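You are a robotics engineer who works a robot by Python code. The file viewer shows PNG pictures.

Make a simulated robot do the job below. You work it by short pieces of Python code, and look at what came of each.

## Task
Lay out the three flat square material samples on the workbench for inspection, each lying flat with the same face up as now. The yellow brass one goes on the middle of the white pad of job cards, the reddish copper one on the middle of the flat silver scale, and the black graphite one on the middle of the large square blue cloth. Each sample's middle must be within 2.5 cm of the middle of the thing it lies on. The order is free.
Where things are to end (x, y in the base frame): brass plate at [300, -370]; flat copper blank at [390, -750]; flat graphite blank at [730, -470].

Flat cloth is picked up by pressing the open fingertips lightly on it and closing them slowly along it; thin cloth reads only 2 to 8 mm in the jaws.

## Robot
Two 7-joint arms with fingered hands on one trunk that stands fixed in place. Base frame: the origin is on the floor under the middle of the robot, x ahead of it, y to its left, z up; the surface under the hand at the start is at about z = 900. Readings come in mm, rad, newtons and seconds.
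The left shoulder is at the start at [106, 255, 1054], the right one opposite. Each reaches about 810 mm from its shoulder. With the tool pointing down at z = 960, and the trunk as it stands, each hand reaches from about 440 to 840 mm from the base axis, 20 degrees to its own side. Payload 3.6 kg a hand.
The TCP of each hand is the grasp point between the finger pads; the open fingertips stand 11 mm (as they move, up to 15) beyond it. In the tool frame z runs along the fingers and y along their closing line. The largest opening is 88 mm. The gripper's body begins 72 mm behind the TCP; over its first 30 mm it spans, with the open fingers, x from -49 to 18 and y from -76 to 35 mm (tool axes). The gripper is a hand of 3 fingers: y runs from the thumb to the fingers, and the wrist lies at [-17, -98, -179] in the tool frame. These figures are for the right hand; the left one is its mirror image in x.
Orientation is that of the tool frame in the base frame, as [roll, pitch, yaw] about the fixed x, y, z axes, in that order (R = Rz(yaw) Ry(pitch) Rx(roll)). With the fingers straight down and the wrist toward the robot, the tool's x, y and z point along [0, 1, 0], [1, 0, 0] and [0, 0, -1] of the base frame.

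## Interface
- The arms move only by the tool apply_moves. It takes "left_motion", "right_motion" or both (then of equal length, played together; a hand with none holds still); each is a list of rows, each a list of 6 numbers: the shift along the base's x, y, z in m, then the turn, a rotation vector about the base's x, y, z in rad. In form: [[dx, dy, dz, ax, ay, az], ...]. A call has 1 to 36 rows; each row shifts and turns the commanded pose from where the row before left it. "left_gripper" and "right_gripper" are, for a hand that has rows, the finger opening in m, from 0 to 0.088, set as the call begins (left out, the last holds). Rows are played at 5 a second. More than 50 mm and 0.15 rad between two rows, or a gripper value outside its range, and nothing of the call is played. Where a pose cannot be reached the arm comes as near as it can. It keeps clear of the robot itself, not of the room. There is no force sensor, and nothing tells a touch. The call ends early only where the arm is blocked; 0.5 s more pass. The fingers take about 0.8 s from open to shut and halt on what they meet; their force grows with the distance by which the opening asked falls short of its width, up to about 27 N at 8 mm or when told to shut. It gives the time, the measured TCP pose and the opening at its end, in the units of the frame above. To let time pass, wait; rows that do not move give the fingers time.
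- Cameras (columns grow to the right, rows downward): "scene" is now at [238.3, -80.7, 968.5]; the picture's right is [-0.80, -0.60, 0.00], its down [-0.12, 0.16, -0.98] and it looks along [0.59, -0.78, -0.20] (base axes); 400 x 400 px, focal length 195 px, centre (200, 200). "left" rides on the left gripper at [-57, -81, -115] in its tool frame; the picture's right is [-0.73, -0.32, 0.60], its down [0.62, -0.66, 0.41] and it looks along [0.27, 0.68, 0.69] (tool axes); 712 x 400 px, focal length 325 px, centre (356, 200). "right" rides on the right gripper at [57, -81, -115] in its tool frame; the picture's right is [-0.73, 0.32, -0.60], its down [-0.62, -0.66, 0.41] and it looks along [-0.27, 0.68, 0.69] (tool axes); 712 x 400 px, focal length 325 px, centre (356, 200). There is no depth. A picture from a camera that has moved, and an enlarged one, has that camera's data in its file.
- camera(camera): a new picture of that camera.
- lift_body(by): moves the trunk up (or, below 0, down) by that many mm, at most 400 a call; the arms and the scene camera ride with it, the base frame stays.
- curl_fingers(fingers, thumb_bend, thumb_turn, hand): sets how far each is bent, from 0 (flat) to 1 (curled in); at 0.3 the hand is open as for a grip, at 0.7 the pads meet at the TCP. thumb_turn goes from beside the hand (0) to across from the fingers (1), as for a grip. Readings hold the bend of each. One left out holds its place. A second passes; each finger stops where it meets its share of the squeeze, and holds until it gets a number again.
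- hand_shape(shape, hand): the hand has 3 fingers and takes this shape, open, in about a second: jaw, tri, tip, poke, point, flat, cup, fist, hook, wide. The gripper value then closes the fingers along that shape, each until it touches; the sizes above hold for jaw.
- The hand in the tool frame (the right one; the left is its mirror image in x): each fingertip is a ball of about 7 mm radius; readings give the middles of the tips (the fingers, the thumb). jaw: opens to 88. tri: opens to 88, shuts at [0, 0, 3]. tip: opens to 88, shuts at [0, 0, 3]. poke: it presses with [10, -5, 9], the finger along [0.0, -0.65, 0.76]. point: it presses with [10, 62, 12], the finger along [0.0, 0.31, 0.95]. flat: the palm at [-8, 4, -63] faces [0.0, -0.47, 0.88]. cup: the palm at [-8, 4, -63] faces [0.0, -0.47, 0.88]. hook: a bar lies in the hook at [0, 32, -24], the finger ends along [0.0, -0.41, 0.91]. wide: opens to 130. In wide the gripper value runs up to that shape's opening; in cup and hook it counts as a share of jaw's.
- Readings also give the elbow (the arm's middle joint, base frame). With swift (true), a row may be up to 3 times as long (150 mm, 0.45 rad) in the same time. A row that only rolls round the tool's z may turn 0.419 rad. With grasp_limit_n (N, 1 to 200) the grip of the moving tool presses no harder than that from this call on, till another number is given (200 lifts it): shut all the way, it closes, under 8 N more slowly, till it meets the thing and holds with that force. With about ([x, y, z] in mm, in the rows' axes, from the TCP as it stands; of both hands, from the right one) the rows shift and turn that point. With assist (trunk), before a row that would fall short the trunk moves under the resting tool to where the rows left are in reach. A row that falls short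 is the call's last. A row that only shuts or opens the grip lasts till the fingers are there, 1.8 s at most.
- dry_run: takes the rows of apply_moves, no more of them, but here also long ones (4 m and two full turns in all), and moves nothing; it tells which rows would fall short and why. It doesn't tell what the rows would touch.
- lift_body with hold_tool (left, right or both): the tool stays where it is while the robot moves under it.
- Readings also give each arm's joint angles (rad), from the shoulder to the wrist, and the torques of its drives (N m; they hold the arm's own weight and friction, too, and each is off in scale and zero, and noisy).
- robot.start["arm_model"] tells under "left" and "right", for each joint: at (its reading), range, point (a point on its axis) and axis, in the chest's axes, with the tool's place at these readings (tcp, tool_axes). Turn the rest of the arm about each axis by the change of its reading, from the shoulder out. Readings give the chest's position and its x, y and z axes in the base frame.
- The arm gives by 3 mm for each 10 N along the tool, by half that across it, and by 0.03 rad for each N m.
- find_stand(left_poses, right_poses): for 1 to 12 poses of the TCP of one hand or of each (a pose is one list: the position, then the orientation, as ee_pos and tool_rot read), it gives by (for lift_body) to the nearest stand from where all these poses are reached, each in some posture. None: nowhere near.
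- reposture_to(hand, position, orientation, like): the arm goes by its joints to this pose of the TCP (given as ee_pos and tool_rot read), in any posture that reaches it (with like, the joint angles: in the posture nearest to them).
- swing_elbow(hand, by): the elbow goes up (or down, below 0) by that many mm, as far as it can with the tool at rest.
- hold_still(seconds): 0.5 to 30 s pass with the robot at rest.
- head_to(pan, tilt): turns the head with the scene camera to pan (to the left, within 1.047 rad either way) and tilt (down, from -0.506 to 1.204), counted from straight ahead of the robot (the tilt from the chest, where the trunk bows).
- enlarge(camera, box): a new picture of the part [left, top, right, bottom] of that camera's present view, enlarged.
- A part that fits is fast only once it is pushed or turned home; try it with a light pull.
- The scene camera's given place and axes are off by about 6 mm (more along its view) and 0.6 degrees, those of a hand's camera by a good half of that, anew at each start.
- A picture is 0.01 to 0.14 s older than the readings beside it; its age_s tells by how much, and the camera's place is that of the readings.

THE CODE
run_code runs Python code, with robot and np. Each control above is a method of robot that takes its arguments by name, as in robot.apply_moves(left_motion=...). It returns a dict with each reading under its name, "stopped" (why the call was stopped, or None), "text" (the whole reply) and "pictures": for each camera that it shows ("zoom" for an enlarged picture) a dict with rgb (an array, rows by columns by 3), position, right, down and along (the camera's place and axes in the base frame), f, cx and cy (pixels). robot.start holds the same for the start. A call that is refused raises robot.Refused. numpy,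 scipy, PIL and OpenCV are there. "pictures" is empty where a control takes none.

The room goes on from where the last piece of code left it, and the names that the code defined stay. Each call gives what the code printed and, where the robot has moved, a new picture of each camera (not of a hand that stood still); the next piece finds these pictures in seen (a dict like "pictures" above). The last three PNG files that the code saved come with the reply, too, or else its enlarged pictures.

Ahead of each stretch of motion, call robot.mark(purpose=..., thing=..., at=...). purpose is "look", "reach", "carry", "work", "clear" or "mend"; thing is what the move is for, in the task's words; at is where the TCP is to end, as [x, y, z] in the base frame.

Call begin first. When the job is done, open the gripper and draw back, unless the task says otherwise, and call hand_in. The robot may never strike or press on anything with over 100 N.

Request:
begin()

```text
The code runs in /workdir/runs/start0.
t: 0.0
left_ee_pos: [406.6, -80.6, 1270.7]
left_tool_rot: [-3.14, -0.002, 1.573]
left_opening: 87.8
left_shape: jaw
left_bend: [0.3, 0.3, 0.97]
left_fingertips: [[-10.2, 50.8, 2.6], [10.5, 51.4, 2.2], [0.4, -50.6, 0.9]]
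left_joint angles: [2.648, -0.155, -1.141, 1.084, 1.569, -2.014, 1.285]
left_joint torques: [8.63, 5.47, 3.62, -2.09, -0.42, 0.08, 0.11]
left_elbow: [295.6, 179.1, 1290.6]
right_ee_pos: [365.0, -458.4, 1131.2]
right_tool_rot: [-3.139, -0.001, 1.572]
right_opening: 87.4
right_shape: jaw
right_bend: [0.3, 0.3, 0.97]
right_fingertips: [[10.5, 51.4, 2.4], [-10.2, 51.3, 2.8], [0.6, -51.1, 0.9]]
right_joint angles: [0.38, 1.567, 0.873, 2.004, 1.733, -1.915, 0.457]
right_joint torques: [3.3, 10.25, 4.4, -0.65, 0.22, 0.62, 0.11]
right_elbow: [123.1, -570.0, 1077.9]
trunk travel left (down, up): [-200.0, 557.0]
chest position: [90.2, -1.5, 1057.6]
chest axes: [[0.9739, 0.0008, -0.2271], [-0.0004, 1.0, 0.0017], [0.2271, -0.0016, 0.9739]]
head pan, tilt: [-0.927, 0.202]
at 0 s; pictures: scene, right, left
```

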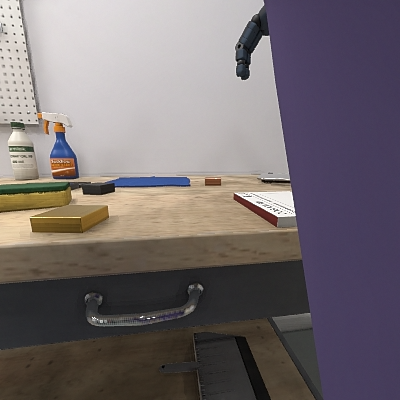

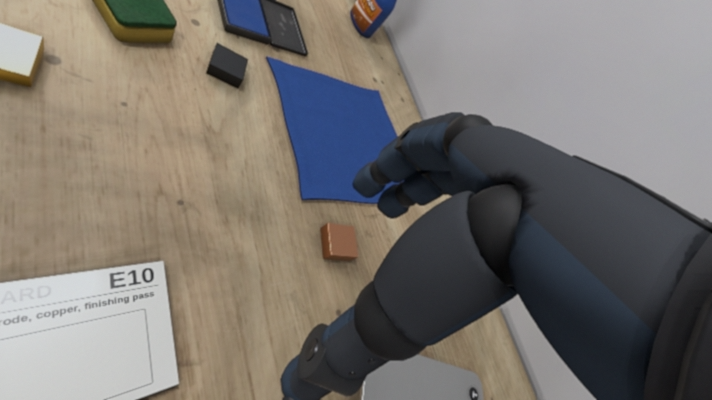

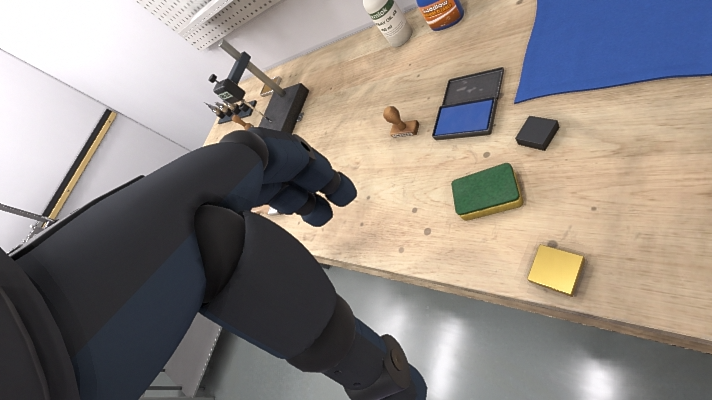

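```python
import json
print(robot.start.keys())
for k,v in robot.start['pictures'].items():
    print(k, {a:(b if a!='rgb' else b.shape) for a,b in v.items()})
print(json.dumps(robot.start['arm_model'],default=lambda o:o.tolist()))
from PIL import Image
for k,v in robot.start['pictures'].items():
    im=Image.fromarray(v['rgb']); im.resize((im.width*2,im.height*2),Image.LANCZOS).save(f'start_{k}.png')
```

```text
dict_keys(['stopped', 'text', 't', 'left_ee_pos', 'left_tool_rot', 'left_opening', 'left_shape', 'left_bend', 'left_fingertips', 'left_joint angles', 'left_joint torques', 'left_elbow', 'right_ee_pos', 'right_tool_rot', 'right_opening', 'right_shape', 'right_bend', 'right_fingertips', 'right_joint angles', 'right_joint torques', 'right_elbow', 'trunk travel left (down, up)', 'chest position', 'chest axes', 'head pan, tilt', 'pictures', 'arm_model'])
scene {'position': array([238.3, -80.7, 968.5]), 'right': array([-0.7993, -0.6009,  0.0015]), 'down': array([-0.1242,  0.1627, -0.9788]), 'along': array([ 0.5879, -0.7826, -0.2046]), 'f': 194.6, 'cx': 200.0, 'cy': 200.0, 'age_s': 0.023, 'rgb': (400, 400, 3)}
right {'position': array([ 283.4, -401.3, 1246.7]), 'right': array([ 0.3198, -0.7352,  0.5976]), 'down': array([-0.6636, -0.624 , -0.4126]), 'along': array([ 0.6762, -0.2647, -0.6875]), 'f': 325.3, 'cx': 356.0, 'cy': 200.0, 'age_s': 0.024, 'rgb': (400, 712, 3)}
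left {'position': array([ 325.2, -138.8, 1386.1]), 'right': array([-0.3179, -0.7345, -0.5995]), 'down': array([-0.667 ,  0.6227, -0.4091]), 'along': array([ 0.6738,  0.2699, -0.6879]), 'f': 325.3, 'cx': 356.0, 'cy': 200.0, 'age_s': 0.051, 'rgb': (400, 712, 3)}
{"left": {"at": [2.64784, -0.15586, -1.14179, 1.08437, 1.56957, -2.01376, 1.28491], "range": [[-1.15192, 2.96706], [-0.40143, 2.56563], [-2.56563, 2.56563], [0.03491, 2.51327], [-2.86234, 2.86234], [-2.00713, 2.00713], [-3.00197, 3.00197]], "point": [[16.6, 188.4, 0.0], [16.6, 256.4, -0.1], [60.1, 242.0, 81.5], [149.1, 182.1, 274.0], [151.7, 110.6, 339.0], [119.3, -59.0, 431.4], [161.5, -59.0, 396.2]], "axis": [[-0.0004, -1.0, 0.0016], [-0.8821, 0.0011, 0.4711], [-0.4653, 0.154, -0.8716], [0.7716, -0.412, -0.4847], [0.1659, 0.8659, -0.4719], [-0.6132, -0.2842, -0.737], [-0.7689, 0.0008, 0.6394]], "slides": [false, false, false, false, false, false, false], "tcp": [255.5, -75.9, 279.7], "tool_axes": [[-0.0009, 1.0, -0.0023], [0.9734, 0.0014, 0.2293], [0.2293, -0.002, -0.9734]]}, "right": {"at": [0.38013, 1.56731, 0.87266, 2.00346, 1.73294, -1.9148, 0.45658], "range": [[-1.15192, 2.96706], [-0.40143, 2.56563], [-2.56563, 2.56563], [0.03491, 2.51327], [-2.86234, 2.86234], [-2.00713, 2.00713], [-3.00197, 3.00197]], "point": [[16.4, -184.8, 0.6], [16.4, -252.8, 0.8], [16.5, -346.4, 0.6], [25.7, -564.9, 28.0], [55.4, -552.8, 119.2], [110.4, -470.9, 288.4], [152.7, -471.0, 253.2]], "axis": [[-0.0004, -1.0, 0.0016], [-0.9275, -0.0003, -0.3739], [0.0009, -1.0, -0.0016], [-0.9508, -0.0014, 0.3097], [0.2808, 0.4182, 0.8639], [0.2825, -0.8962, 0.3421], [0.7688, -0.0017, -0.6394]], "slides": [false, false, false, false, false, false, false], "tcp": [246.6, -454.6, 136.5], "tool_axes": [[-0.0007, 1.0, -0.0035], [0.9734, 0.0015,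 0.2292], [0.2292, -0.0033, -0.9734]]}}
at 0 s; pictures: start_scene.png, start_right.png, start_left.png
```

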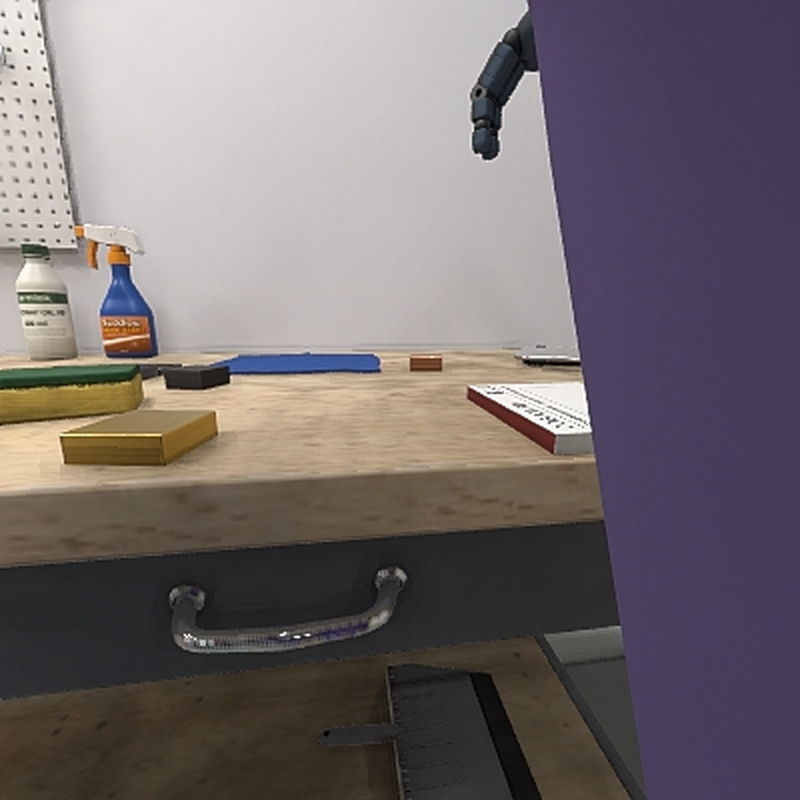

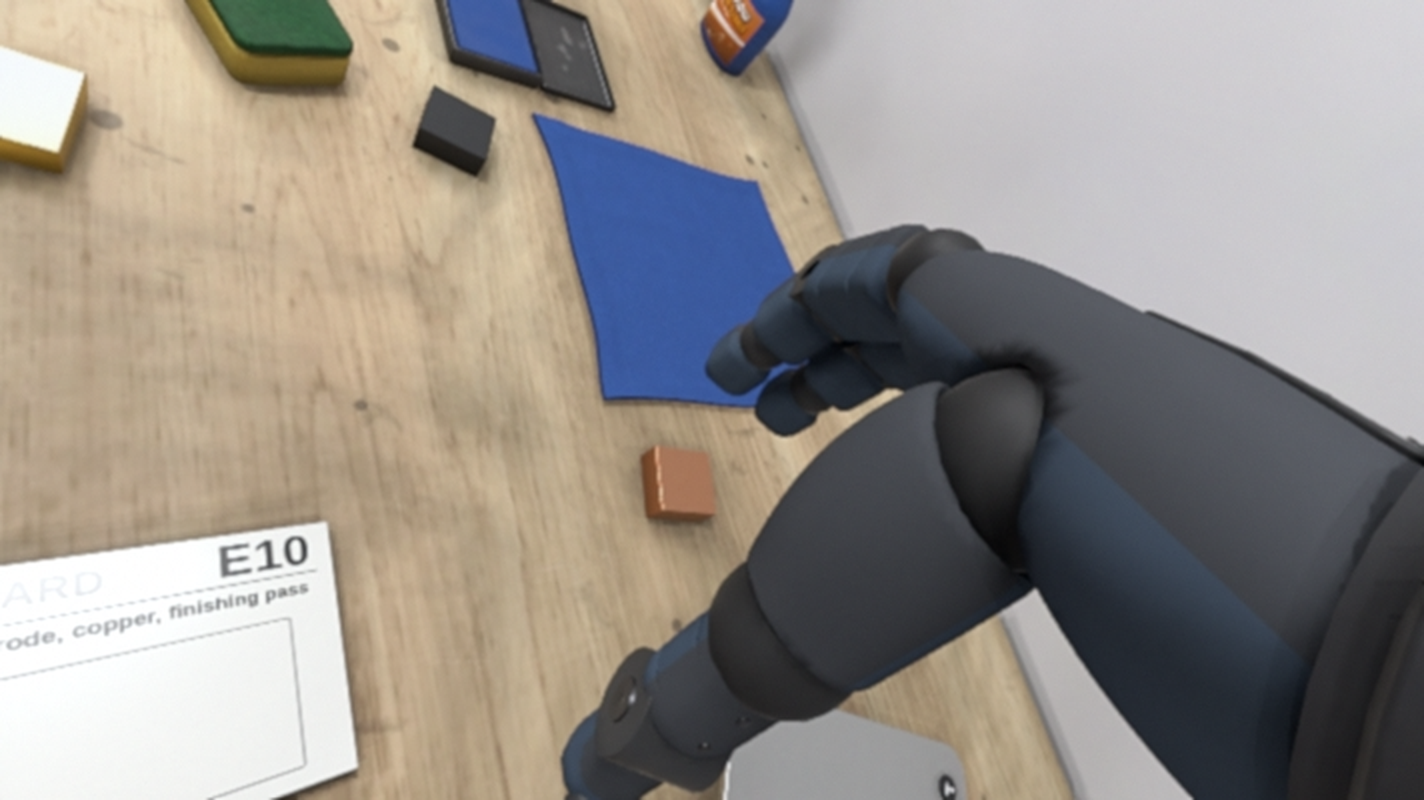

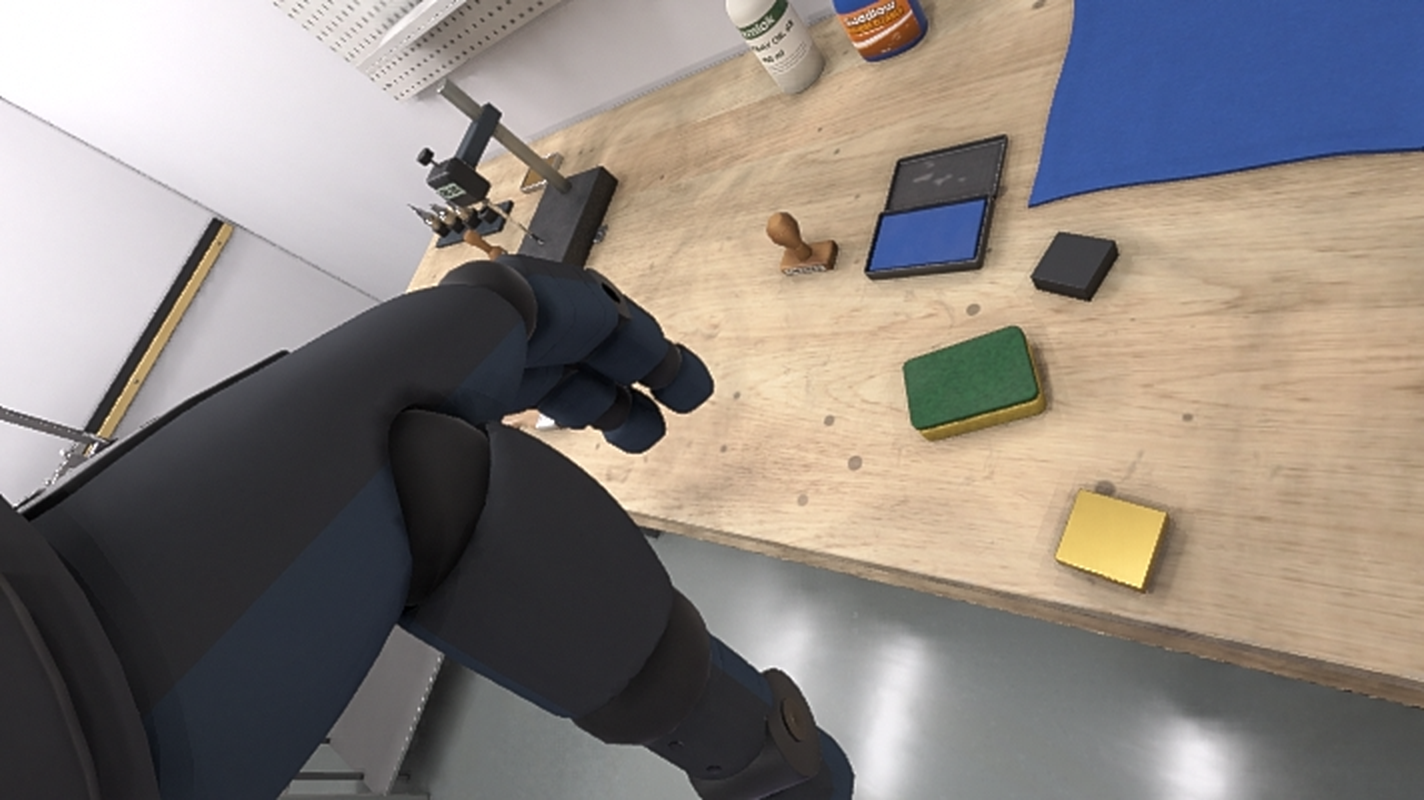

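```python
import cv2
from scipy.spatial.transform import Rotation as Rot
def ray(p,u,v):
    d=np.array(p['along'])+np.array(p['right'])*(u-p['cx'])/p['f']+np.array(p['down'])*(v-p['cy'])/p['f']
    return np.array(p['position']),d/np.linalg.norm(d)
def hit(p,u,v,z):
    o,d=ray(p,u,v); return o+d*(z-o[2])/d[2]
def proj(p,X):
    X=np.array(X,float)-p['position']; w=X@p['along']
    return np.array([p['cx']+p['f']*(X@p['right'])/w,p['cy']+p['f']*(X@p['down'])/w])
def tri(*obs):
    A=np.zeros((3,3));b=np.zeros(3);rs=[]
    for p,u,v in obs:
        o,d=ray(p,u,v);M=np.eye(3)-np.outer(d,d);A+=M;b+=M@o;rs.append((M,o))
    X=np.linalg.solve(A,b);return X,[round(float(np.linalg.norm(M@(X-o))),1) for M,o in rs]
np.set_printoptions(precision=1,suppress=True)
Z={}
def zoom(name,cam,box):
    r=robot.enlarge(camera=cam,box=box); p=r['pictures']['zoom']; Z[name]=p
    Image.fromarray(p['rgb']).save(name+'.png'); print(name,p['rgb'].shape,p['f'],p['cx'],p['cy']); return p
zoom('Lb','left',[505,220,605,320])
zoom('Lg','left',[490,85,590,185])
zoom('Rg','right',[180,20,280,120])
```

```text
Lb (400, 712, 3) 1301.4 -440.0 -80.0
Lg (400, 712, 3) 1301.4 -380.0 460.0
Rg (400, 712, 3) 1301.4 860.0 720.0
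at 0 s; pictures: Lb.png, Lg.png, Rg.png
```

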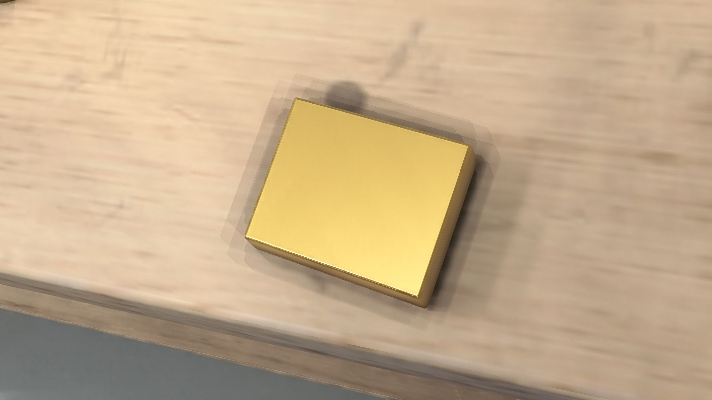

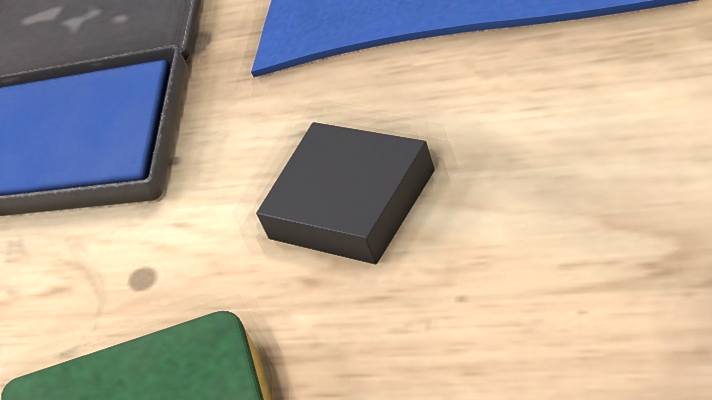

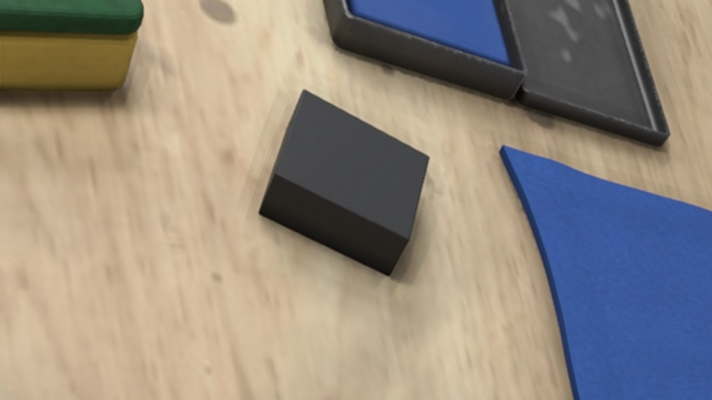

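```python
zoom('Rb','right',[0,10,100,100])
zoom('Rc','right',[290,200,390,290])
zoom('Sb','scene',[20,170,130,250])
```

```text
Rb (400, 712, 3) 1446.0 1582.2 844.4
Rc (400, 712, 3) 1446.0 427.1 0.0
Sb (400, 400, 3) 707.6 654.5 163.6
at 0 s; pictures: Rb.png, Rc.png, Sb.png
```

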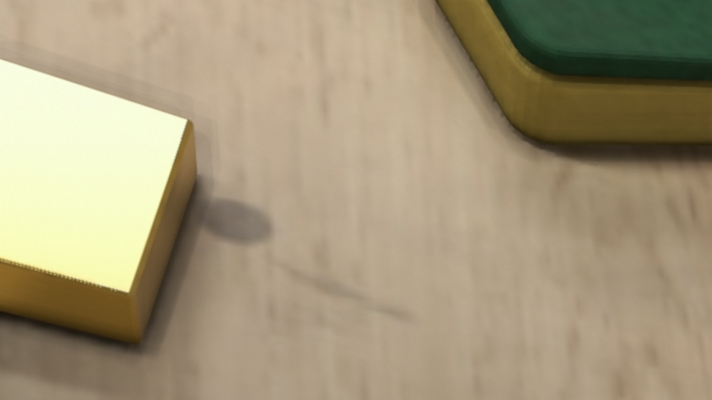

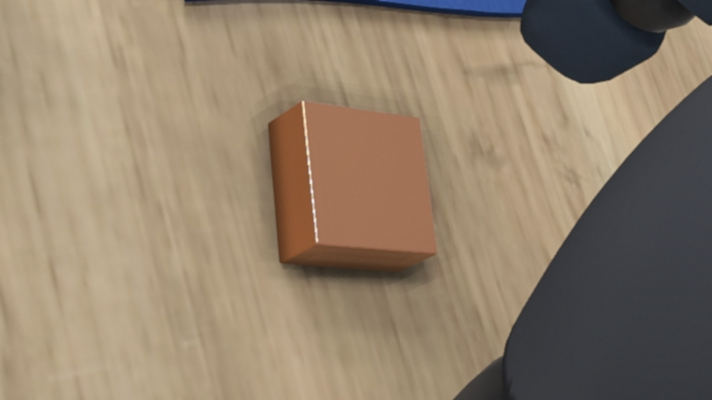

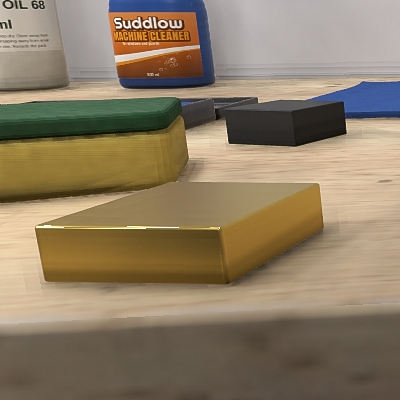

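```python
zoom('Sc','scene',[180,150,247,217])
zoom('Sp','scene',[225,160,305,240])
zoom('Rs','right',[340,310,520,400])
```

```text
Sc (400, 400, 3) 1161.8 119.4 298.5
Sp (400, 400, 3) 973.0 -125.0 200.0
Rs (400, 712, 3) 1286.9 63.3 -391.1
at 0 s; pictures: Sc.png, Sp.png, Rs.png
```

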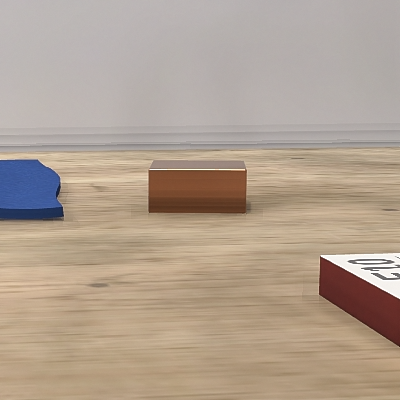

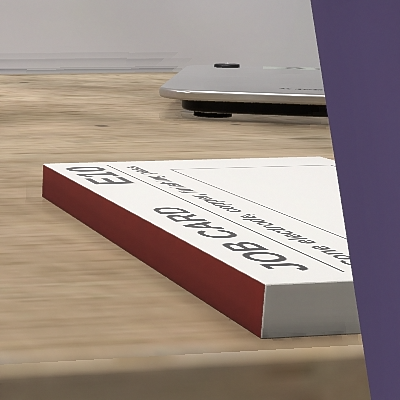

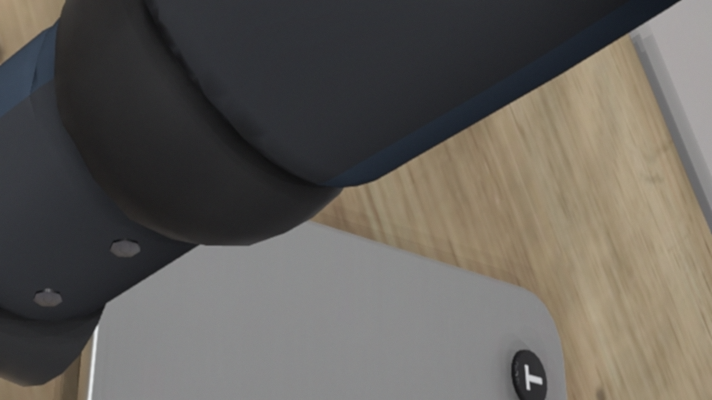

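```python
Lb,Rb,Sb,Lg,Rg,Rc,Sc,Sp,Rs=[Z[k] for k in 'Lb Rb Sb Lg Rg Rc Sc Sp Rs'.split()]
print('brass')
print('A',tri((Lb,296,98),(Rb,189,120)),tri((Lb,296,98),(Rb,189,120),(Sb,170,182)))
print('B',tri((Lb,470,146),(Rb,132,293)),tri((Lb,470,146),(Rb,132,293),(Sb,319,183)))
print('Bb',tri((Lb,476,160),(Rb,139,343)),tri((Lb,476,160),(Rb,139,343),(Sb,324,227)))
print('C',tri((Lb,419,298),(Sb,222,228)),'Cb',tri((Lb,426,308),(Sb,228,285)))
print('D',tri((Lb,245,237),(Sb,35,227)))
print('graph')
for n,l,r in [('A',(314,123),(429,157)),('B',(426,141),(408,239)),('C',(366,237),(274,174)),('D',(257,213),(304,90)),('Bb',(434,168),(389,274)),('Cb',(376,264),(259,212))]:
    print(n,tri((Lg,*l),(Rg,*r)))
print('copper')
print(tri((Rc,303,101),(Sc,149,169)),tri((Rc,317,245),(Sc,247,170)),tri((Rc,269,124),(Sc,149,212)),tri((Rc,280,262),(Sc,246,212)))
P0=robot.start['pictures']
print('pad',tri((P0['right'],163.5,261),(Sp,43,164)),tri((P0['right'],179,384.5),(Sp,322,157)))
for z in (913,916,919):
    print(z,[hit(Rc,u,v,z) for u,v in [(303,101),(419,118),(436,254),(317,245)]])
print('cloth',[hit(P0['right'],u/2,v/2,902) for u,v in [(534,114),(757,181),(604,399),(755,406)]], hit(Lg,252,72,902))
```

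```text
brass
A (array([ 500.7, -165.3,  917.1]), [1.1, 1.1]) (array([ 501.2, -165.3,  915.5]), [0.9, 1.5, 0.9])
B (array([ 460.2, -193.3,  916.2]), [1.2, 1.2]) (array([ 460.2, -193.5,  915.6]), [1.0, 1.4, 0.8])
Bb (array([ 460.2, -193.3,  900.8]), [1.1, 1.1]) (array([ 460. , -193.6,  900.5]), [1.1, 1.3, 0.8])
C (array([ 430.8, -152.6,  915.3]), [0.5, 0.5]) Cb (array([ 431. , -152.5,  899.9]), [0.3, 0.3])
D (array([ 472. , -124.4,  914.8]), [0.6, 0.6])
graph
A (array([ 676.8, -286.1,  920.4]), [1.7, 1.7])
B (array([ 637.7, -303.7,  920.3]), [1.4, 1.4])
C (array([ 619.9, -264.3,  920.2]), [1.0, 1.0])
D (array([ 659.1, -246.8,  920.5]), [1.6, 1.6])
Bb (array([ 637.9, -303.7,  902.1]), [1.3, 1.3])
Cb (array([ 619.8, -264.2,  901.9]), [1.6, 1.6])
copper
(array([ 541.1, -506. ,  918.7]), [0.2, 0.2]) (array([ 504.2, -529.7,  918.6]), [0.3, 0.3]) (array([ 541.1, -506.1,  899.3]), [0.1, 0.1]) (array([ 504. , -528.9,  899.9]), [0.1, 0.1])
pad (array([ 392.7, -385.1,  911. ]), [0.6, 0.6]) (array([ 318. , -460. ,  911.3]), [0.8, 0.8])
913 [array([ 545.3, -507.9,  913. ]), array([ 569.1, -544.8,  913. ]), array([ 531.2, -568.5,  913. ]), array([ 507.6, -532. ,  913. ])]
916 [array([ 542.9, -506.9,  916. ]), array([ 566.5, -543.5,  916. ]), array([ 529., -567.,  916.]), array([ 505.6, -530.8,  916. ])]
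919 [array([ 540.6, -506. ,  919. ]), array([ 563.9, -542.2,  919. ]), array([ 526.7, -565.4,  919. ]), array([ 503.6, -529.6,  919. ])]
cloth [array([ 736.6, -292.8,  902. ]), array([ 909.7, -473. ,  902. ]), array([ 557.1, -463.4,  902. ]), array([ 648.9, -570. ,  902. ])] [ 730.9 -292.7  902. ]
at 0 s; pictures: none, as the robot has not moved
```

```python
print('pad',[hit(Sp,u,v,911) for u,v in [(43,164),(264,284),(322,157)]], hit(Sp,263,337,900), hit(Sp,43,197,900))
print('T',tri((Rs,530,377),(Sp,227,65)))
def Rpsi(psi,lean=0):
    return Rot.from_euler('z',psi,degrees=True)*Rot.from_euler('y',-lean,degrees=True)*Rot.from_euler('xyz',[np.pi,0,np.pi/2])
def pose(p,psi,lean=0): return list(map(float,p))+list(map(float,Rpsi(psi,lean).as_euler('xyz')))
st=robot.start
def rows_to(p0,R0,wps):
    rows=[];p=np.array(p0,float);R=R0
    for q,Rq in wps:
        q=np.array(q,float); rows.append(list((q-p)/1000)+list((Rq*R.inv()).as_rotvec())); p=q;R=Rq
    return [[float(x) for x in r] for r in rows]
p0=st['right_ee_pos'];R0=Rot.from_euler('xyz',st['right_tool_rot'])
route=[((466,-159,980),35),((466,-159,917),35),((466,-159,970),35),((300,-370,970),35),((300,-370,928),35),((300,-370,980),35),
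((648,-275,980),24),((648,-275,917),24),((648,-275,970),24),((730,-470,970),0),((730,-470,920),0),((730,-470,980),0),
((534,-536,980),-57),((534,-536,917),-57),((534,-536,980),-57),((390,-750,980),-57),((390,-750,937),-57),((390,-750,1020),-57)]
r=robot.dry_run(right_motion=rows_to(p0,R0,[(q,Rpsi(a)) for q,a in route]))
print(r['text'])
r=robot.find_stand(right_poses=[pose(q,a) for q,a in [route[i] for i in (1,3,4,7,10,11,13,16)]])
print(r['text'])
```

```text
pad [array([ 393.7, -385.9,  911. ]), array([ 289.6, -281.8,  911. ]), array([ 319.3, -462.2,  911. ])] [ 288.7 -281.   900. ] [ 391.5 -382.5  900. ]
T (array([ 464.5, -813.6,  919.5]), [0.3, 0.3])
right hand would fall short: row 4, 5, 6 (row 4: joint 4 at its end (1 is at the shoulder); short by 133.0 mm and 0.0 rad; another posture of the arm reaches the last pose; with assist the robot looks for a place from which the rows are in reach)
right fingertips at the last pose, as now bent (base frame): [[425.0, -786.0, 1019.0], [408.0, -797.0, 1019.0], [361.0, -706.0, 1021.0]]
by: None
at 0 s; pictures: scene
```

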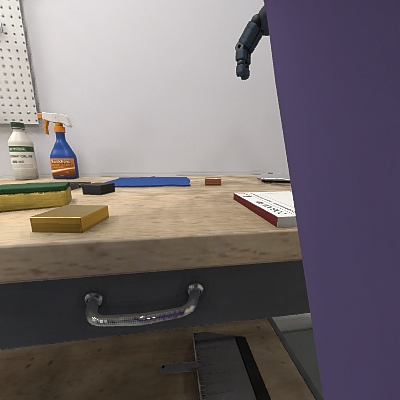

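```python
for psi in (-90,-55,-20,0,20,35,45,70,90,125):
    r=robot.find_stand(right_poses=[pose((304,-371,928),psi),pose((304,-371,970),psi)])
    print('pad',psi,r['text'].replace('\n',' | '))
for nm,q,ps in [('brass',(466,-159,917),(35,-55,125)),('graph',(648,-275,917),(24,-66)),('cloth',(733,-469,921),(45,24,0,-20,-45,-66)),('copper',(534,-536,917),(32,-57)),('scale',(390,-750,936),(32,0,-45,-57))]:
    for psi in ps:
        r=robot.find_stand(right_poses=[pose(q,psi),pose(np.array(q)+[0,0,50],psi)])
        print(nm,psi,r['text'].replace('\n',' | '))
```

```text
pad -90 by: -200.0
pad -55 by: -200.0
pad -20 by: -200.0
pad 0 by: -200.0
pad 20 by: -200.0
pad 35 by: -100.0
pad 45 by: 0.0
pad 70 by: 0.0
pad 90 by: 0.0
pad 125 by: 0.0
brass 35 by: 0.0
brass -55 by: 0.0
brass 125 by: 0.0
graph 24 by: 0.0
graph -66 by: -100.0
cloth 45 by: None
cloth 24 by: None
cloth 0 by: -100.0
cloth -20 by: -100.0
cloth -45 by: -100.0
cloth -66 by: None
copper 32 by: -100.0
copper -57 by: 0.0
scale 32 by: None
scale 0 by: 0.0
scale -45 by: 0.0
scale -57 by: 0.0
at 0 s; pictures: scene
```

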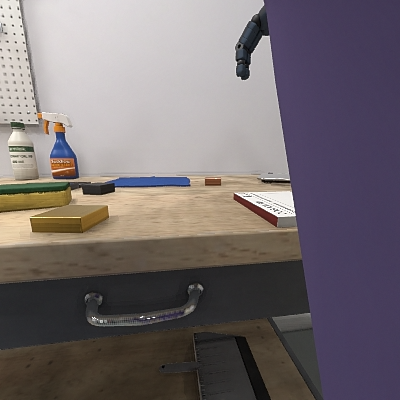

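```python
from scipy.optimize import least_squares
AM=robot.start['arm_model']
def fk(q,hand='right',st=robot.start):
    m=AM[hand]; Rm=np.eye(3); t=np.zeros(3); pts=[]
    for i in range(7):
        a=np.array(m['axis'][i]);a=a/np.linalg.norm(a);p=np.array(m['point'][i])
        pts.append(Rm@p+t)
        Ri=Rot.from_rotvec(a*(q[i]-m['at'][i])).as_matrix()
        t=t+Rm@(p-Ri@p); Rm=Rm@Ri
    tcp=Rm@np.array(m['tcp'])+t; T=Rm@np.array(m['tool_axes']).T
    C=np.array(st['chest axes']).T; c=np.array(st['chest position'])
    return C@tcp+c, C@T, [C@p+c for p in pts]
q0=np.array(st['right_joint angles'])
p,T,pts=fk(q0); print(p,np.round(T,2),np.array(pts))
print(np.array(fk(st['left_joint angles'],'left')[2]))
def ik(p,R,qi,hand='right',w=0.5,st=robot.start,qref=None):
    rg=np.array(AM[hand]['range']); qref=qi if qref is None else qref
    def f(q):
        pp,T,_=fk(q,hand,st)
        return np.r_[pp-p,300*(Rot.from_matrix(T)*R.inv()).as_rotvec(),w*(q-qref)]
    s=least_squares(f,np.clip(qi,rg[:,0]+1e-3,rg[:,1]-1e-3),bounds=(rg[:,0],rg[:,1]))
    e=f(s.x); return s.x,np.linalg.norm(e[:3]),np.linalg.norm(e[3:6])/300
def margin(q,hand='right'):
    rg=np.array(AM[hand]['range']); return np.minimum(q-rg[:,0],rg[:,1]-q)
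np.set_printoptions(precision=2,suppress=True,linewidth=160)
for nm,q,ps in [('pad',(304,-371,928),(-55,0,35,45,60,70,90)),('brass',(466,-159,917),(35,-55)),('graph',(648,-275,917),(24,-66)),('cloth',(733,-469,921),(24,0,-20,-45)),('copper',(534,-536,917),(32,-57)),('scale',(390,-750,936),(32,0,-45,-57))]:
    for psi in ps:
        qq,e,er=ik(np.array(q,float),Rpsi(psi),q0)
        pts=fk(qq)[2]
        print(nm,psi,qq,round(e,1),round(er,3),'elbow',pts[3].round(),'wrist',pts[5].round())
```

```text
[ 361.5 -456.  1133.7] [[-0.  1.  0.]
 [ 1.  0. -0.]
 [-0.  0. -1.]] [[ 106.4 -186.3 1054.1]
 [ 106.5 -254.3 1054.2]
 [ 106.5 -347.9 1053.8]
 [ 121.8 -566.4 1078. ]
 [ 171.4 -554.4 1160.1]
 [ 263.3 -472.7 1312.5]
 [ 296.5 -472.7 1268.6]]
[[ 106.3  186.9 1054.2]
 [ 106.2  254.9 1054.2]
 [ 167.1  240.5 1123.8]
 [ 297.6  180.6 1291. ]
 [ 314.9  109.  1353.7]
 [ 304.4  -60.6 1451. ]
 [ 337.6  -60.5 1407.1]]
pad -55 [-0.59  1.66  1.2   2.51  1.44 -2.01  1.87] 65.7 0.149 elbow [ 155. -562. 1085.] wrist [ 318. -331. 1142.]
pad 0 [ 0.12  0.92  0.94  2.51  1.45 -2.01  0.45] 46.1 0.104 elbow [ 106. -517.  884.] wrist [ 246. -439. 1125.]
pad 35 [ 0.16  0.8   0.95  2.51  1.69 -2.01 -0.02] 7.1 0.015 elbow [ 110. -495.  854.] wrist [ 240. -449. 1109.]
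pad 45 [ 0.12  0.83  0.94  2.49  1.77 -1.96 -0.15] 0.0 0.0 elbow [ 103. -500.  860.] wrist [ 247. -452. 1107.]
pad 60 [ 0.17  0.86  0.86  2.41  1.88 -1.99 -0.34] 0.0 0.0 elbow [ 115. -504.  866.] wrist [ 270. -464. 1107.]
pad 70 [ 0.2   0.88  0.79  2.35  1.94 -2.01 -0.47] 0.0 0.0 elbow [ 122. -509.  872.] wrist [ 286. -469. 1107.]
pad 90 [ 0.22  0.99  0.65  2.27  2.07 -2.01 -0.74] 0.0 0.0 elbow [ 129. -524.  897.] wrist [ 321. -469. 1107.]
brass 35 [-0.69  2.23  0.99  2.32  1.31 -0.82  0.92] 0.0 0.0 elbow [ 284. -485. 1170.] wrist [ 395. -229. 1096.]
brass -55 [-1.13  2.57  1.5   2.2   1.37 -2.01  2.49] 15.5 0.037 elbow [ 378. -400. 1111.] wrist [ 395. -111. 1098.]
graph 24 [-0.86  2.31  0.98  1.56  1.74 -0.73  0.27] 0.0 0.0 elbow [ 316. -468. 1147.] wrist [ 565. -330. 1096.]
graph -66 [-1.15  2.57  1.41  1.46  1.15 -1.79  1.96] 5.6 0.013 elbow [ 380. -400. 1103.] wrist [ 587. -198. 1096.]
cloth 24 [ 1.78  0.49 -0.26  0.2   0.76 -1.31 -0.87] 4.2 0.009 elbow [ 386. -393. 1077.] wrist [ 645. -521. 1099.]
cloth 0 [-1.07  2.4   1.07  0.76  1.97 -0.86 -0.06] 0.0 0.0 elbow [ 349. -446. 1108.] wrist [ 635. -486. 1100.]
cloth -20 [-0.99  2.42  0.92  0.9   1.72 -0.86  0.55] 0.0 0.0 elbow [ 347. -442. 1125.] wrist [ 635. -451. 1100.]
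cloth -45 [-0.98  2.53  0.85  0.86  1.56 -1.04  1.08] 0.0 0.0 elbow [ 364. -415. 1131.] wrist [ 652. -412. 1100.]
copper 32 [ 0.87  1.06  0.05  1.39  1.36 -1.66 -0.62] 0.0 0.0 elbow [ 221. -527.  950.] wrist [ 460. -602. 1096.]
copper -57 [ 0.87  1.03 -0.16  1.8   0.54 -1.92  1.02] 0.0 0.0 elbow [ 229. -519.  940.] wrist [ 467. -463. 1096.]
scale 32 [ 1.71  1.24 -0.12  0.27  0.88 -1.86 -1.56] 0.1 0.0 elbow [ 213. -548. 1074.] wrist [ 316. -816. 1115.]
scale 0 [ 0.15  1.33  0.82  1.05  1.37 -1.55 -0.68] 0.0 0.0 elbow [ 122. -563. 1000.] wrist [ 292. -767. 1115.]
scale -45 [-0.01  1.21  0.95  1.46  0.88 -1.54  0.25] 0.0 0.0 elbow [ 103. -555.  966.] wrist [ 309. -693. 1115.]
scale -57 [-0.02  1.23  0.9   1.5   0.78 -1.59  0.49] 0.0 0.0 elbow [ 104. -556.  969.] wrist [ 323. -677. 1115.]
at 0 s; pictures: none, as the robot has not moved
```

```python
L0=P0['left']
print('edge',[hit(L0,u/2,v/2,900) for u,v in [(640,512),(1000,590),(1420,683)]], hit(P0['scene'],0,246,900),hit(P0['scene'],290,229,900))
print('wall',[hit(P0['right'],u/2,v/2,900) for u,v in [(770,55),(840,225),(1000,620),(1070,795)]])
rng=np.random.default_rng(0)
rg=np.array(AM['right']['range'])
def scan(p,R,n=40,st=robot.start):
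    out=[]
    for k in range(n):
        qi=rg[:,0]+rng.random(7)*(rg[:,1]-rg[:,0]); qi[5]=-abs(qi[5]); 
        qi[0]=rng.uniform(-1.1,1.5); qi[4]=rng.uniform(0,2.8);qi[2]=rng.uniform(-.5,2.3)
        q,e,er=ik(np.array(p,float),R,qi,w=0.3,st=st)
        if e<0.5 and er<0.005: out.append((fk(q,st=st)[2][3],q))
    out.sort(key=lambda a:a[0][2]); return out
for psi in (45,60,80,100):
    o=scan((304,-371,928),Rpsi(psi),30)
    print('pad',psi,len(o))
    for e,q in o[::max(1,len(o)//6)]+o[-1:]: print('   ',e.round(),q,margin(q).min().round(2))
```

```text
edge [array([742.58, 183.2 , 900.  ]), array([478.49, -81.43, 900.  ]), array([ 337.28, -221.58,  900.  ])] [ 454.37 -100.52  900.  ] [ 277.41 -283.64  900.  ]
wall [array([1165.19, -400.76,  900.  ]), array([ 976.59, -583.74,  900.  ]), array([ 649.14, -895.11,  900.  ]), array([ 539.1 , -997.82,  900.  ])]
pad 45 18
    [ 113. -495.  854.] [ 0.17  0.8   0.92  2.49  1.77 -2.01 -0.14] 0.0
    [  83. -511.  876.] [ 0.    0.88  0.99  2.49  1.79 -1.87 -0.17] 0.02
    [  68. -518.  889.] [-0.09  0.92  1.03  2.49  1.8  -1.8  -0.19] 0.02
    [ -17. -541. 1027.] [-1.11  1.06  1.66  2.49 -1.18  1.23  2.78] 0.02
    [ -29. -511. 1172.] [ 1.17  2.26 -0.99  2.49  2.27 -0.77 -0.69] 0.02
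    [ 310. -238. 1292.] [ 2.69 -0.14  1.91  2.49  1.25  1.43  0.28] 0.02
    [ 241. -275. 1336.] [ 2.97 -0.01  2.07  2.49  1.14  1.14  0.4 ] 0.0
pad 60 22
    [ 119. -502.  863.] [ 0.19  0.85  0.85  2.41  1.87 -2.01 -0.34] 0.0
    [ 119. -502.  863.] [ 0.19  0.85  0.85  2.41  1.87 -2.01 -0.34] 0.0
    [  63. -532.  916.] [-0.19  1.01  1.02  2.41  1.93 -1.72 -0.44] 0.11
    [  48. -539.  936.] [-0.33  1.06  1.1   2.41  1.95 -1.64 -0.47] 0.11
    [  39. -542.  951.] [-0.45  1.08  1.17  2.41  1.97 -1.58 -0.5 ] 0.11
    [   2. -549. 1036.] [-1.15  1.13  1.66  2.41  2.09 -1.28 -0.65] 0.0
    [  -4. -516. 1188.] [ 1.02  2.23 -0.9   2.41  2.47 -0.85 -1.06] 0.11
    [ 242. -287. 1335.] [2.97 0.03 2.13 2.41 0.98 1.17 0.34] 0.0
    [ 242. -287. 1335.] [2.97 0.03 2.13 2.41 0.98 1.17 0.34] 0.0
pad 80 20
    [ 126. -516.  883.] [ 0.21  0.93  0.72  2.31  2.01 -2.01 -0.6 ] 0.0
    [ 122. -519.  887.] [ 0.19  0.95  0.73  2.31  2.01 -1.99 -0.61] 0.02
    [  72. -548.  951.] [-0.25  1.14  0.96  2.31  2.08 -1.71 -0.76] 0.21
    [  63. -552.  968.] [-0.39  1.18  1.05  2.31  2.1  -1.65 -0.8 ] 0.21
    [  49. -558. 1001.] [-0.71  1.23  1.28  2.31  2.15 -1.54 -0.87] 0.21
    [ 399. -201. 1153.] [ 2.13 -0.26  1.62  2.31 -2.01 -2.01  2.85] 0.0
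    [ 278. -271. 1316.] [ 2.84 -0.02  2.15  2.31  0.88  1.33  0.13] 0.13
    [ 244. -299. 1332.] [2.97 0.07 2.23 2.31 0.78 1.2  0.25] 0.0
pad 100 25
    [ 134. -533.  913.] [ 0.24  1.05  0.56  2.23  2.13 -2.01 -0.88] 0.0
    [ 100. -556.  969.] [-0.11  1.24  0.75  2.23  2.18 -1.8  -1.03] 0.21
    [  77. -565. 1031.] [-0.86  1.36  1.35  2.23  2.26 -1.6  -1.18] 0.28
    [  73. -566. 1046.] [-1.11  1.37  1.56  2.23  2.28 -1.56 -1.21] 0.04
    [  64. -548. 1154.] [ 0.84  1.97 -0.65  2.23  2.49 -1.28 -1.51] 0.28
    [ 341. -218. 1258.] [ 2.55 -0.2   2.02  2.23  0.87  1.59 -0.24] 0.2
    [ 275. -276. 1317.] [ 2.86 -0.    2.27  2.23  0.68  1.32  0.04] 0.11
    [ 275. -276. 1317.] [ 2.86 -0.    2.27  2.23  0.68  1.32  0.04] 0.11
at 0 s; pictures: none, as the robot has not moved
```

```python
print('sponge',[hit(L0,u/2,v/2,930).round() for u,v in [(905,365),(1020,327),(1040,395),(915,428)]])
print('ink',[hit(L0,u/2,v/2,900).round() for u,v in [(868,279),(982,268),(995,205),(1007,140)]])
def bez(ctrl,n=400):
    ctrl=np.array(ctrl,float); from scipy.interpolate import BSpline
    k=min(3,len(ctrl)-1); m=len(ctrl)
    t=np.r_[np.zeros(k),np.linspace(0,1,m-k+1),np.ones(k)]
    return BSpline(t,ctrl,k)(np.linspace(0,1,n))
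def path(ctrl,vmax=42,wmax=0.13,a0=12,a1=8,acc=12):
    """ctrl: [x,y,z,psi_deg] B-spline control points -> samples, one per row, eased at both ends"""
    C=bez(ctrl); d=np.diff(C,axis=0)
    ds=np.maximum(np.linalg.norm(d[:,:3],axis=1),np.abs(np.radians(d[:,3]))*vmax/wmax)
    s=np.r_[0,np.cumsum(ds)]; L=s[-1]
    for n in range(1,37):
        v=np.minimum(vmax,np.minimum(a0+acc*np.arange(n),a1+acc*np.arange(n)[::-1]))
        if v.sum()>=L: break
    sk=np.cumsum(v)/v.sum()*L
    return np.array([np.interp(sk,s,C[:,j]) for j in range(4)]).T
cmd=dict(p=np.array(st['right_ee_pos'],float),R=Rot.from_euler('xyz',st['right_tool_rot']),psi=0.0)
def mkrows(S): return rows_to(cmd['p'],cmd['R'],[(s[:3],Rpsi(s[3])) for s in S])
def here(): return list(cmd['p'])+[cmd['psi']]
def show(r):
    R=Rot.from_euler('xyz',r['right_tool_rot']); T=R.as_matrix()
    print('t',r['t'],'stopped',r['stopped'],'tcp',r['right_ee_pos'],'psi',round(np.degrees(np.arctan2(T[1,1],T[0,1])),1),'zaxis',np.round(T[:,2],3).tolist(),'open',r['right_opening'])
    print('  tips',r['right_fingertips'],'base',[np.round(np.array(r['right_ee_pos'])+T@np.array(f),1).tolist() for f in r['right_fingertips']])
    print('  elbow',r['right_elbow'],'q',r['right_joint angles'],'tq',r['right_joint torques'],'chest',r['chest position'])
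def go(S,grip=None,**kw):
    global last
    a=dict(right_motion=mkrows(S),**kw)
    if grip is not None: a['right_gripper']=grip
    r=robot.apply_moves(**a); last=r
    cmd.update(p=np.array(S[-1][:3],float),R=Rpsi(S[-1][3]),psi=float(S[-1][3]))
    show(r)
    if r['stopped'] or 'short' in r['text']: print(r['text'])
    return r
route=[((466,-159,965),35),((466,-159,917),35),((466,-159,960),35),((304,-371,965),80),((304,-371,928),80),((304,-371,975),80),
((648,-275,975),24),((648,-275,917),24),((648,-275,960),24),((733,-469,960),-45),((733,-469,920),-45),((733,-469,970),-45),
((534,-536,970),-57),((534,-536,917),-57),((534,-536,970),-57),((390,-750,975),-45),((390,-750,937),-45),((390,-750,1020),-45)]
r=robot.dry_run(right_motion=rows_to(p0,R0,[(q,Rpsi(a)) for q,a in route]))
print(r['text']); print(r.keys())
S=path([here(),[390,-380,1080,10],[460,-190,1005,33],[466,-159,995,35],[466,-159,960,35]])
print(S)
print(robot.dry_run(right_motion=mkrows(S))['text'])
```

```text
sponge [array([ 658., -129.,  930.]), array([ 620., -212.,  930.]), array([ 565., -187.,  930.]), array([ 604., -104.,  930.])]
ink [array([ 789., -153.,  900.]), array([ 711., -231.,  900.]), array([ 758., -278.,  900.]), array([ 811., -329.,  900.])]
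every row is in reach
right fingertips at the last pose, as now bent (base frame): [[431.0, -778.0, 1019.0], [417.0, -792.0, 1019.0], [352.0, -713.0, 1021.0]]
dict_keys(['stopped', 'text', 'every row is in reach', 'right fingertips at the last pose, as now bent (base frame)', 'pictures'])
[[ 368.03 -448.97 1125.16    1.2 ]
 [ 374.28 -429.88 1113.55    3.61]
 [ 384.07 -400.75 1097.21    7.26]
 [ 395.96 -366.19 1079.53   11.52]
 [ 408.24 -331.16 1063.07   15.79]
 [ 420.77 -295.76 1047.65   20.05]
 [ 433.42 -260.04 1033.06   24.26]
 [ 445.95 -224.04 1019.06   28.39]
 [ 457.76 -188.11 1004.32   32.28]
 [ 464.63 -164.65  986.06   34.54]
 [ 465.94 -159.3   967.73   34.98]
 [ 466.   -159.    960.     35.  ]]
every row is in reach
right fingertips at the last pose, as now bent (base frame): [[500.0, -120.0, 959.0], [512.0, -137.0, 959.0], [423.0, -187.0, 961.0]]
at 0 s; pictures: scene
```

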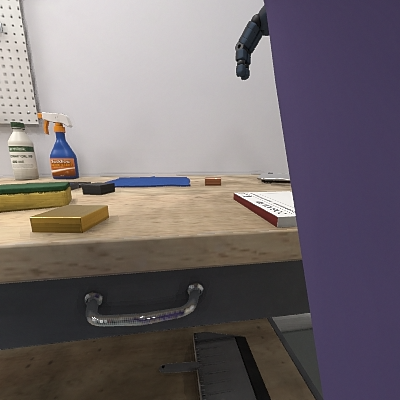

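```python
robot.mark(purpose='reach',thing='brass plate',at=[466,-159,917])
S=path([here(),[390,-380,1070,10],[460,-190,995,33],[466,-159,985,35],[466,-159,955,35]])
r=go(S,grip=0.072)
```

```text
t 3.5 stopped None tcp [464.6, -158.0, 956.9] psi 35.0 zaxis [-0.0, -0.0, -1.0] open 71.7
  tips [[10.4, 42.6, 4.0], [-10.5, 43.3, 4.0], [0.4, -43.5, 1.8]] base [[493.5, -125.0, 952.9], [506.1, -141.8, 952.9], [428.7, -182.6, 955.1]]
  elbow [253.9, -459.6, 1240.4] q [-0.346, 2.361, 0.747, 2.304, 1.56, -0.648, 0.85] tq [8.58, 3.67, 5.26, -2.31, 0.3, 0.35, 0.09] chest [91.3, -2.1, 1056.4]
at 3 s; pictures: scene, right
```

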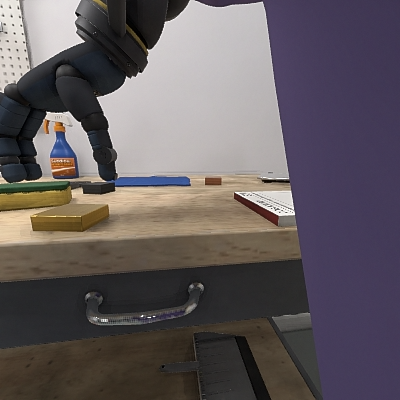

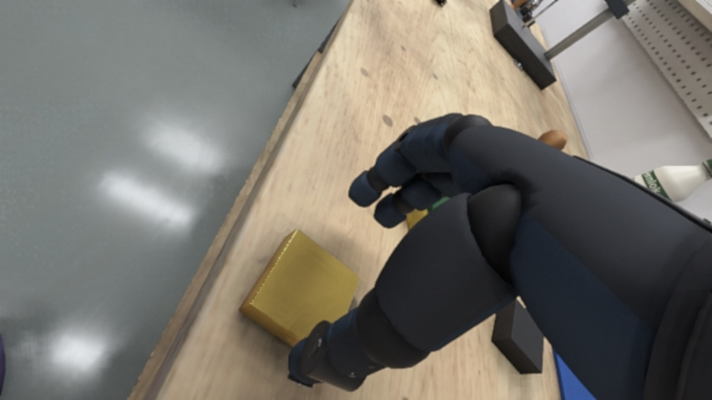

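```python
p=zoom('Rb2','right',[225,215,385,375])
print('pred',[proj(p,X).round() for X in [(501,-165.3,915.5),(460.2,-193.4,915.5),(431,-152.6,915.3),(472,-124.4,915)]])
print(p['position'])
```

```text
Rb2 (400, 712, 3) 813.4 483.5 -37.5
pred [array([492., 146.]), array([416., 340.]), array([216., 211.]), array([333.,  26.])]
[ 365.3 -157.8 1072.2]
at 3 s; pictures: Rb2.png
```

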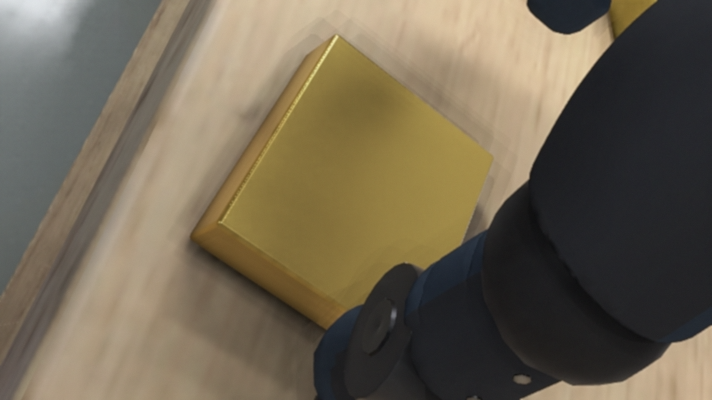

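```python
D_,A_,C_=[hit(p,u,v,915) for u,v in [(336,35),(493,157),(219,223)]]
print(D_,A_,C_,hit(p,191,237,900),'mid',(A_+C_)/2,np.linalg.norm(D_-A_),np.linalg.norm(D_-C_),np.degrees(np.arctan2(*(D_-C_)[[1,0]])))
print(tri((p,336,35),(Lb,245,237),(Sb,35,227)),tri((p,219,223),(Lb,419,298),(Sb,222,228)),tri((p,191,237),(Lb,426,308),(Sb,228,285)))
```

```text
[ 471.86 -126.77  915.  ] [ 500.15 -167.92  915.  ] [ 430.9  -154.94  915.  ] [ 430.83 -154.9   900.  ] mid [ 465.52 -161.43  915.  ] 49.93147571687352 49.707327934790406 34.51217954978736
(array([ 472.41, -125.18,  914.39]), [1.4, 1.3, 0.3]) (array([ 431.05, -153.43,  915.04]), [1.5, 1.3, 0.3]) (array([ 431.21, -153.35,  899.59]), [1.6, 1.2, 0.4])
at 3 s; pictures: none, as the robot has not moved
```

```python
robot.mark(purpose='reach',thing='brass plate',at=[466,-160,915])
S=path([here(),[466.8,-161,935,34.7],[466.8,-161,914,34.7]],a0=10,a1=5,acc=8)
print(S)
r=go(S)
r=go([here()],grip=0.0)
```

```text
[[ 466.31 -159.79  946.11   34.88]
 [ 466.68 -160.7   930.07   34.74]
 [ 466.79 -160.98  918.46   34.7 ]
 [ 466.8  -161.    914.     34.7 ]]
t 4.6 stopped None tcp [465.9, -158.9, 916.1] psi 34.7 zaxis [-0.004, 0.001, -1.0] open 71.7
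  tips [[10.4, 42.6, 4.0], [-10.5, 43.3, 4.0], [0.4, -43.5, 1.8]] base [[495.0, -126.1, 912.0], [507.5, -142.9, 912.0], [429.9, -183.4, 914.4]]
  elbow [272.9, -459.3, 1222.6] q [-0.457, 2.361, 0.719, 2.34, 1.312, -0.621, 1.026] tq [9.74, 2.17, 5.44, -1.44, 0.17, 0.29, 0.17] chest [89.7, -1.2, 1057.6]
t 6.5 stopped None tcp [466.3, -159.4, 915.8] psi 34.6 zaxis [-0.003, 0.002, -1.0] open 41.0
  tips [[10.9, 29.6, 2.0], [-9.3, 30.1, 2.8], [0.4, -30.9, 2.1]] base [[484.5, -133.6, 913.8], [496.4, -150.0, 912.9], [440.6, -176.6, 913.8]]
  elbow [272.9, -459.3, 1222.6] q [-0.457, 2.361, 0.717, 2.337, 1.314, -0.621, 1.025] tq [9.68, 3.03, 5.85, -2.2, 0.21, 0.55, 0.06] chest [89.6, -1.3, 1057.6]
at 7 s; pictures: scene, right
```

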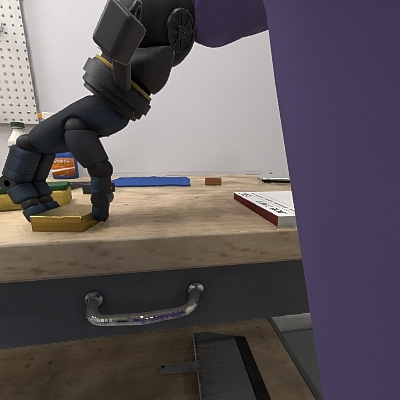

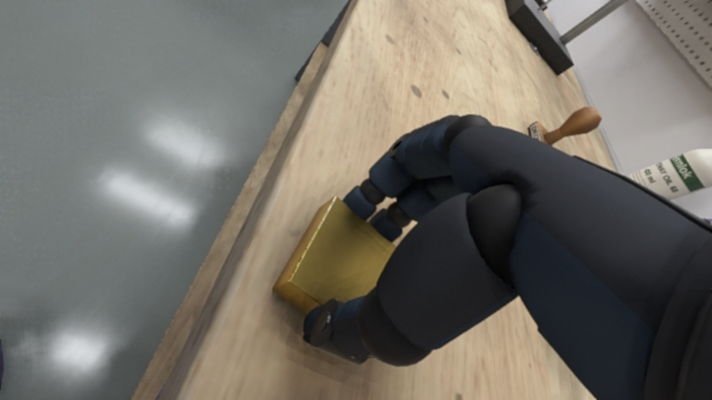

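```python
zoom('g1','scene',[10,160,130,250]); zoom('g2','right',[255,180,415,370])
print(last['text'])
```

```text
g1 (400, 400, 3) 648.7 633.3 183.3
g2 (400, 712, 3) 684.9 400.2 42.1
t: 6.5
left_ee_pos: [406.6, -80.5, 1270.5]
left_tool_rot: [-3.14, -0.002, 1.573]
left_opening: 87.8
left_shape: jaw
left_bend: [0.3, 0.3, 0.97]
left_fingertips: [[-10.2, 50.8, 2.6], [10.5, 51.4, 2.2], [0.4, -50.6, 0.9]]
left_joint angles: [2.651, -0.159, -1.141, 1.079, 1.569, -2.016, 1.283]
left_joint torques: [8.41, 6.08, 3.62, -1.93, -0.43, 0.09, 0.11]
left_elbow: [298.8, 179.0, 1291.5]
right_ee_pos: [466.3, -159.4, 915.8]
right_tool_rot: [-3.14, -0.003, 2.174]
right_opening: 41.0
right_shape: jaw
right_bend: [0.5, 0.53, 1.0]
right_fingertips: [[10.9, 29.6, 2.0], [-9.3, 30.1, 2.8], [0.4, -30.9, 2.1]]
right_joint angles: [-0.457, 2.361, 0.717, 2.337, 1.314, -0.621, 1.025]
right_joint torques: [9.68, 3.03, 5.85, -2.2, 0.21, 0.55, 0.06]
right_elbow: [272.9, -459.3, 1222.6]
right joints allow a turn about the tool's z of: [1.222, -0.175]
trunk travel left (down, up): [-200.0, 557.0]
chest position: [89.6, -1.3, 1057.6]
chest axes: [[0.9736, 0.0002, -0.2281], [0.0, 1.0, 0.0012], [0.2281, -0.0011, 0.9736]]
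head pan, tilt: [-0.927, 0.202]
at 7 s; pictures: g1.png, g2.png
```

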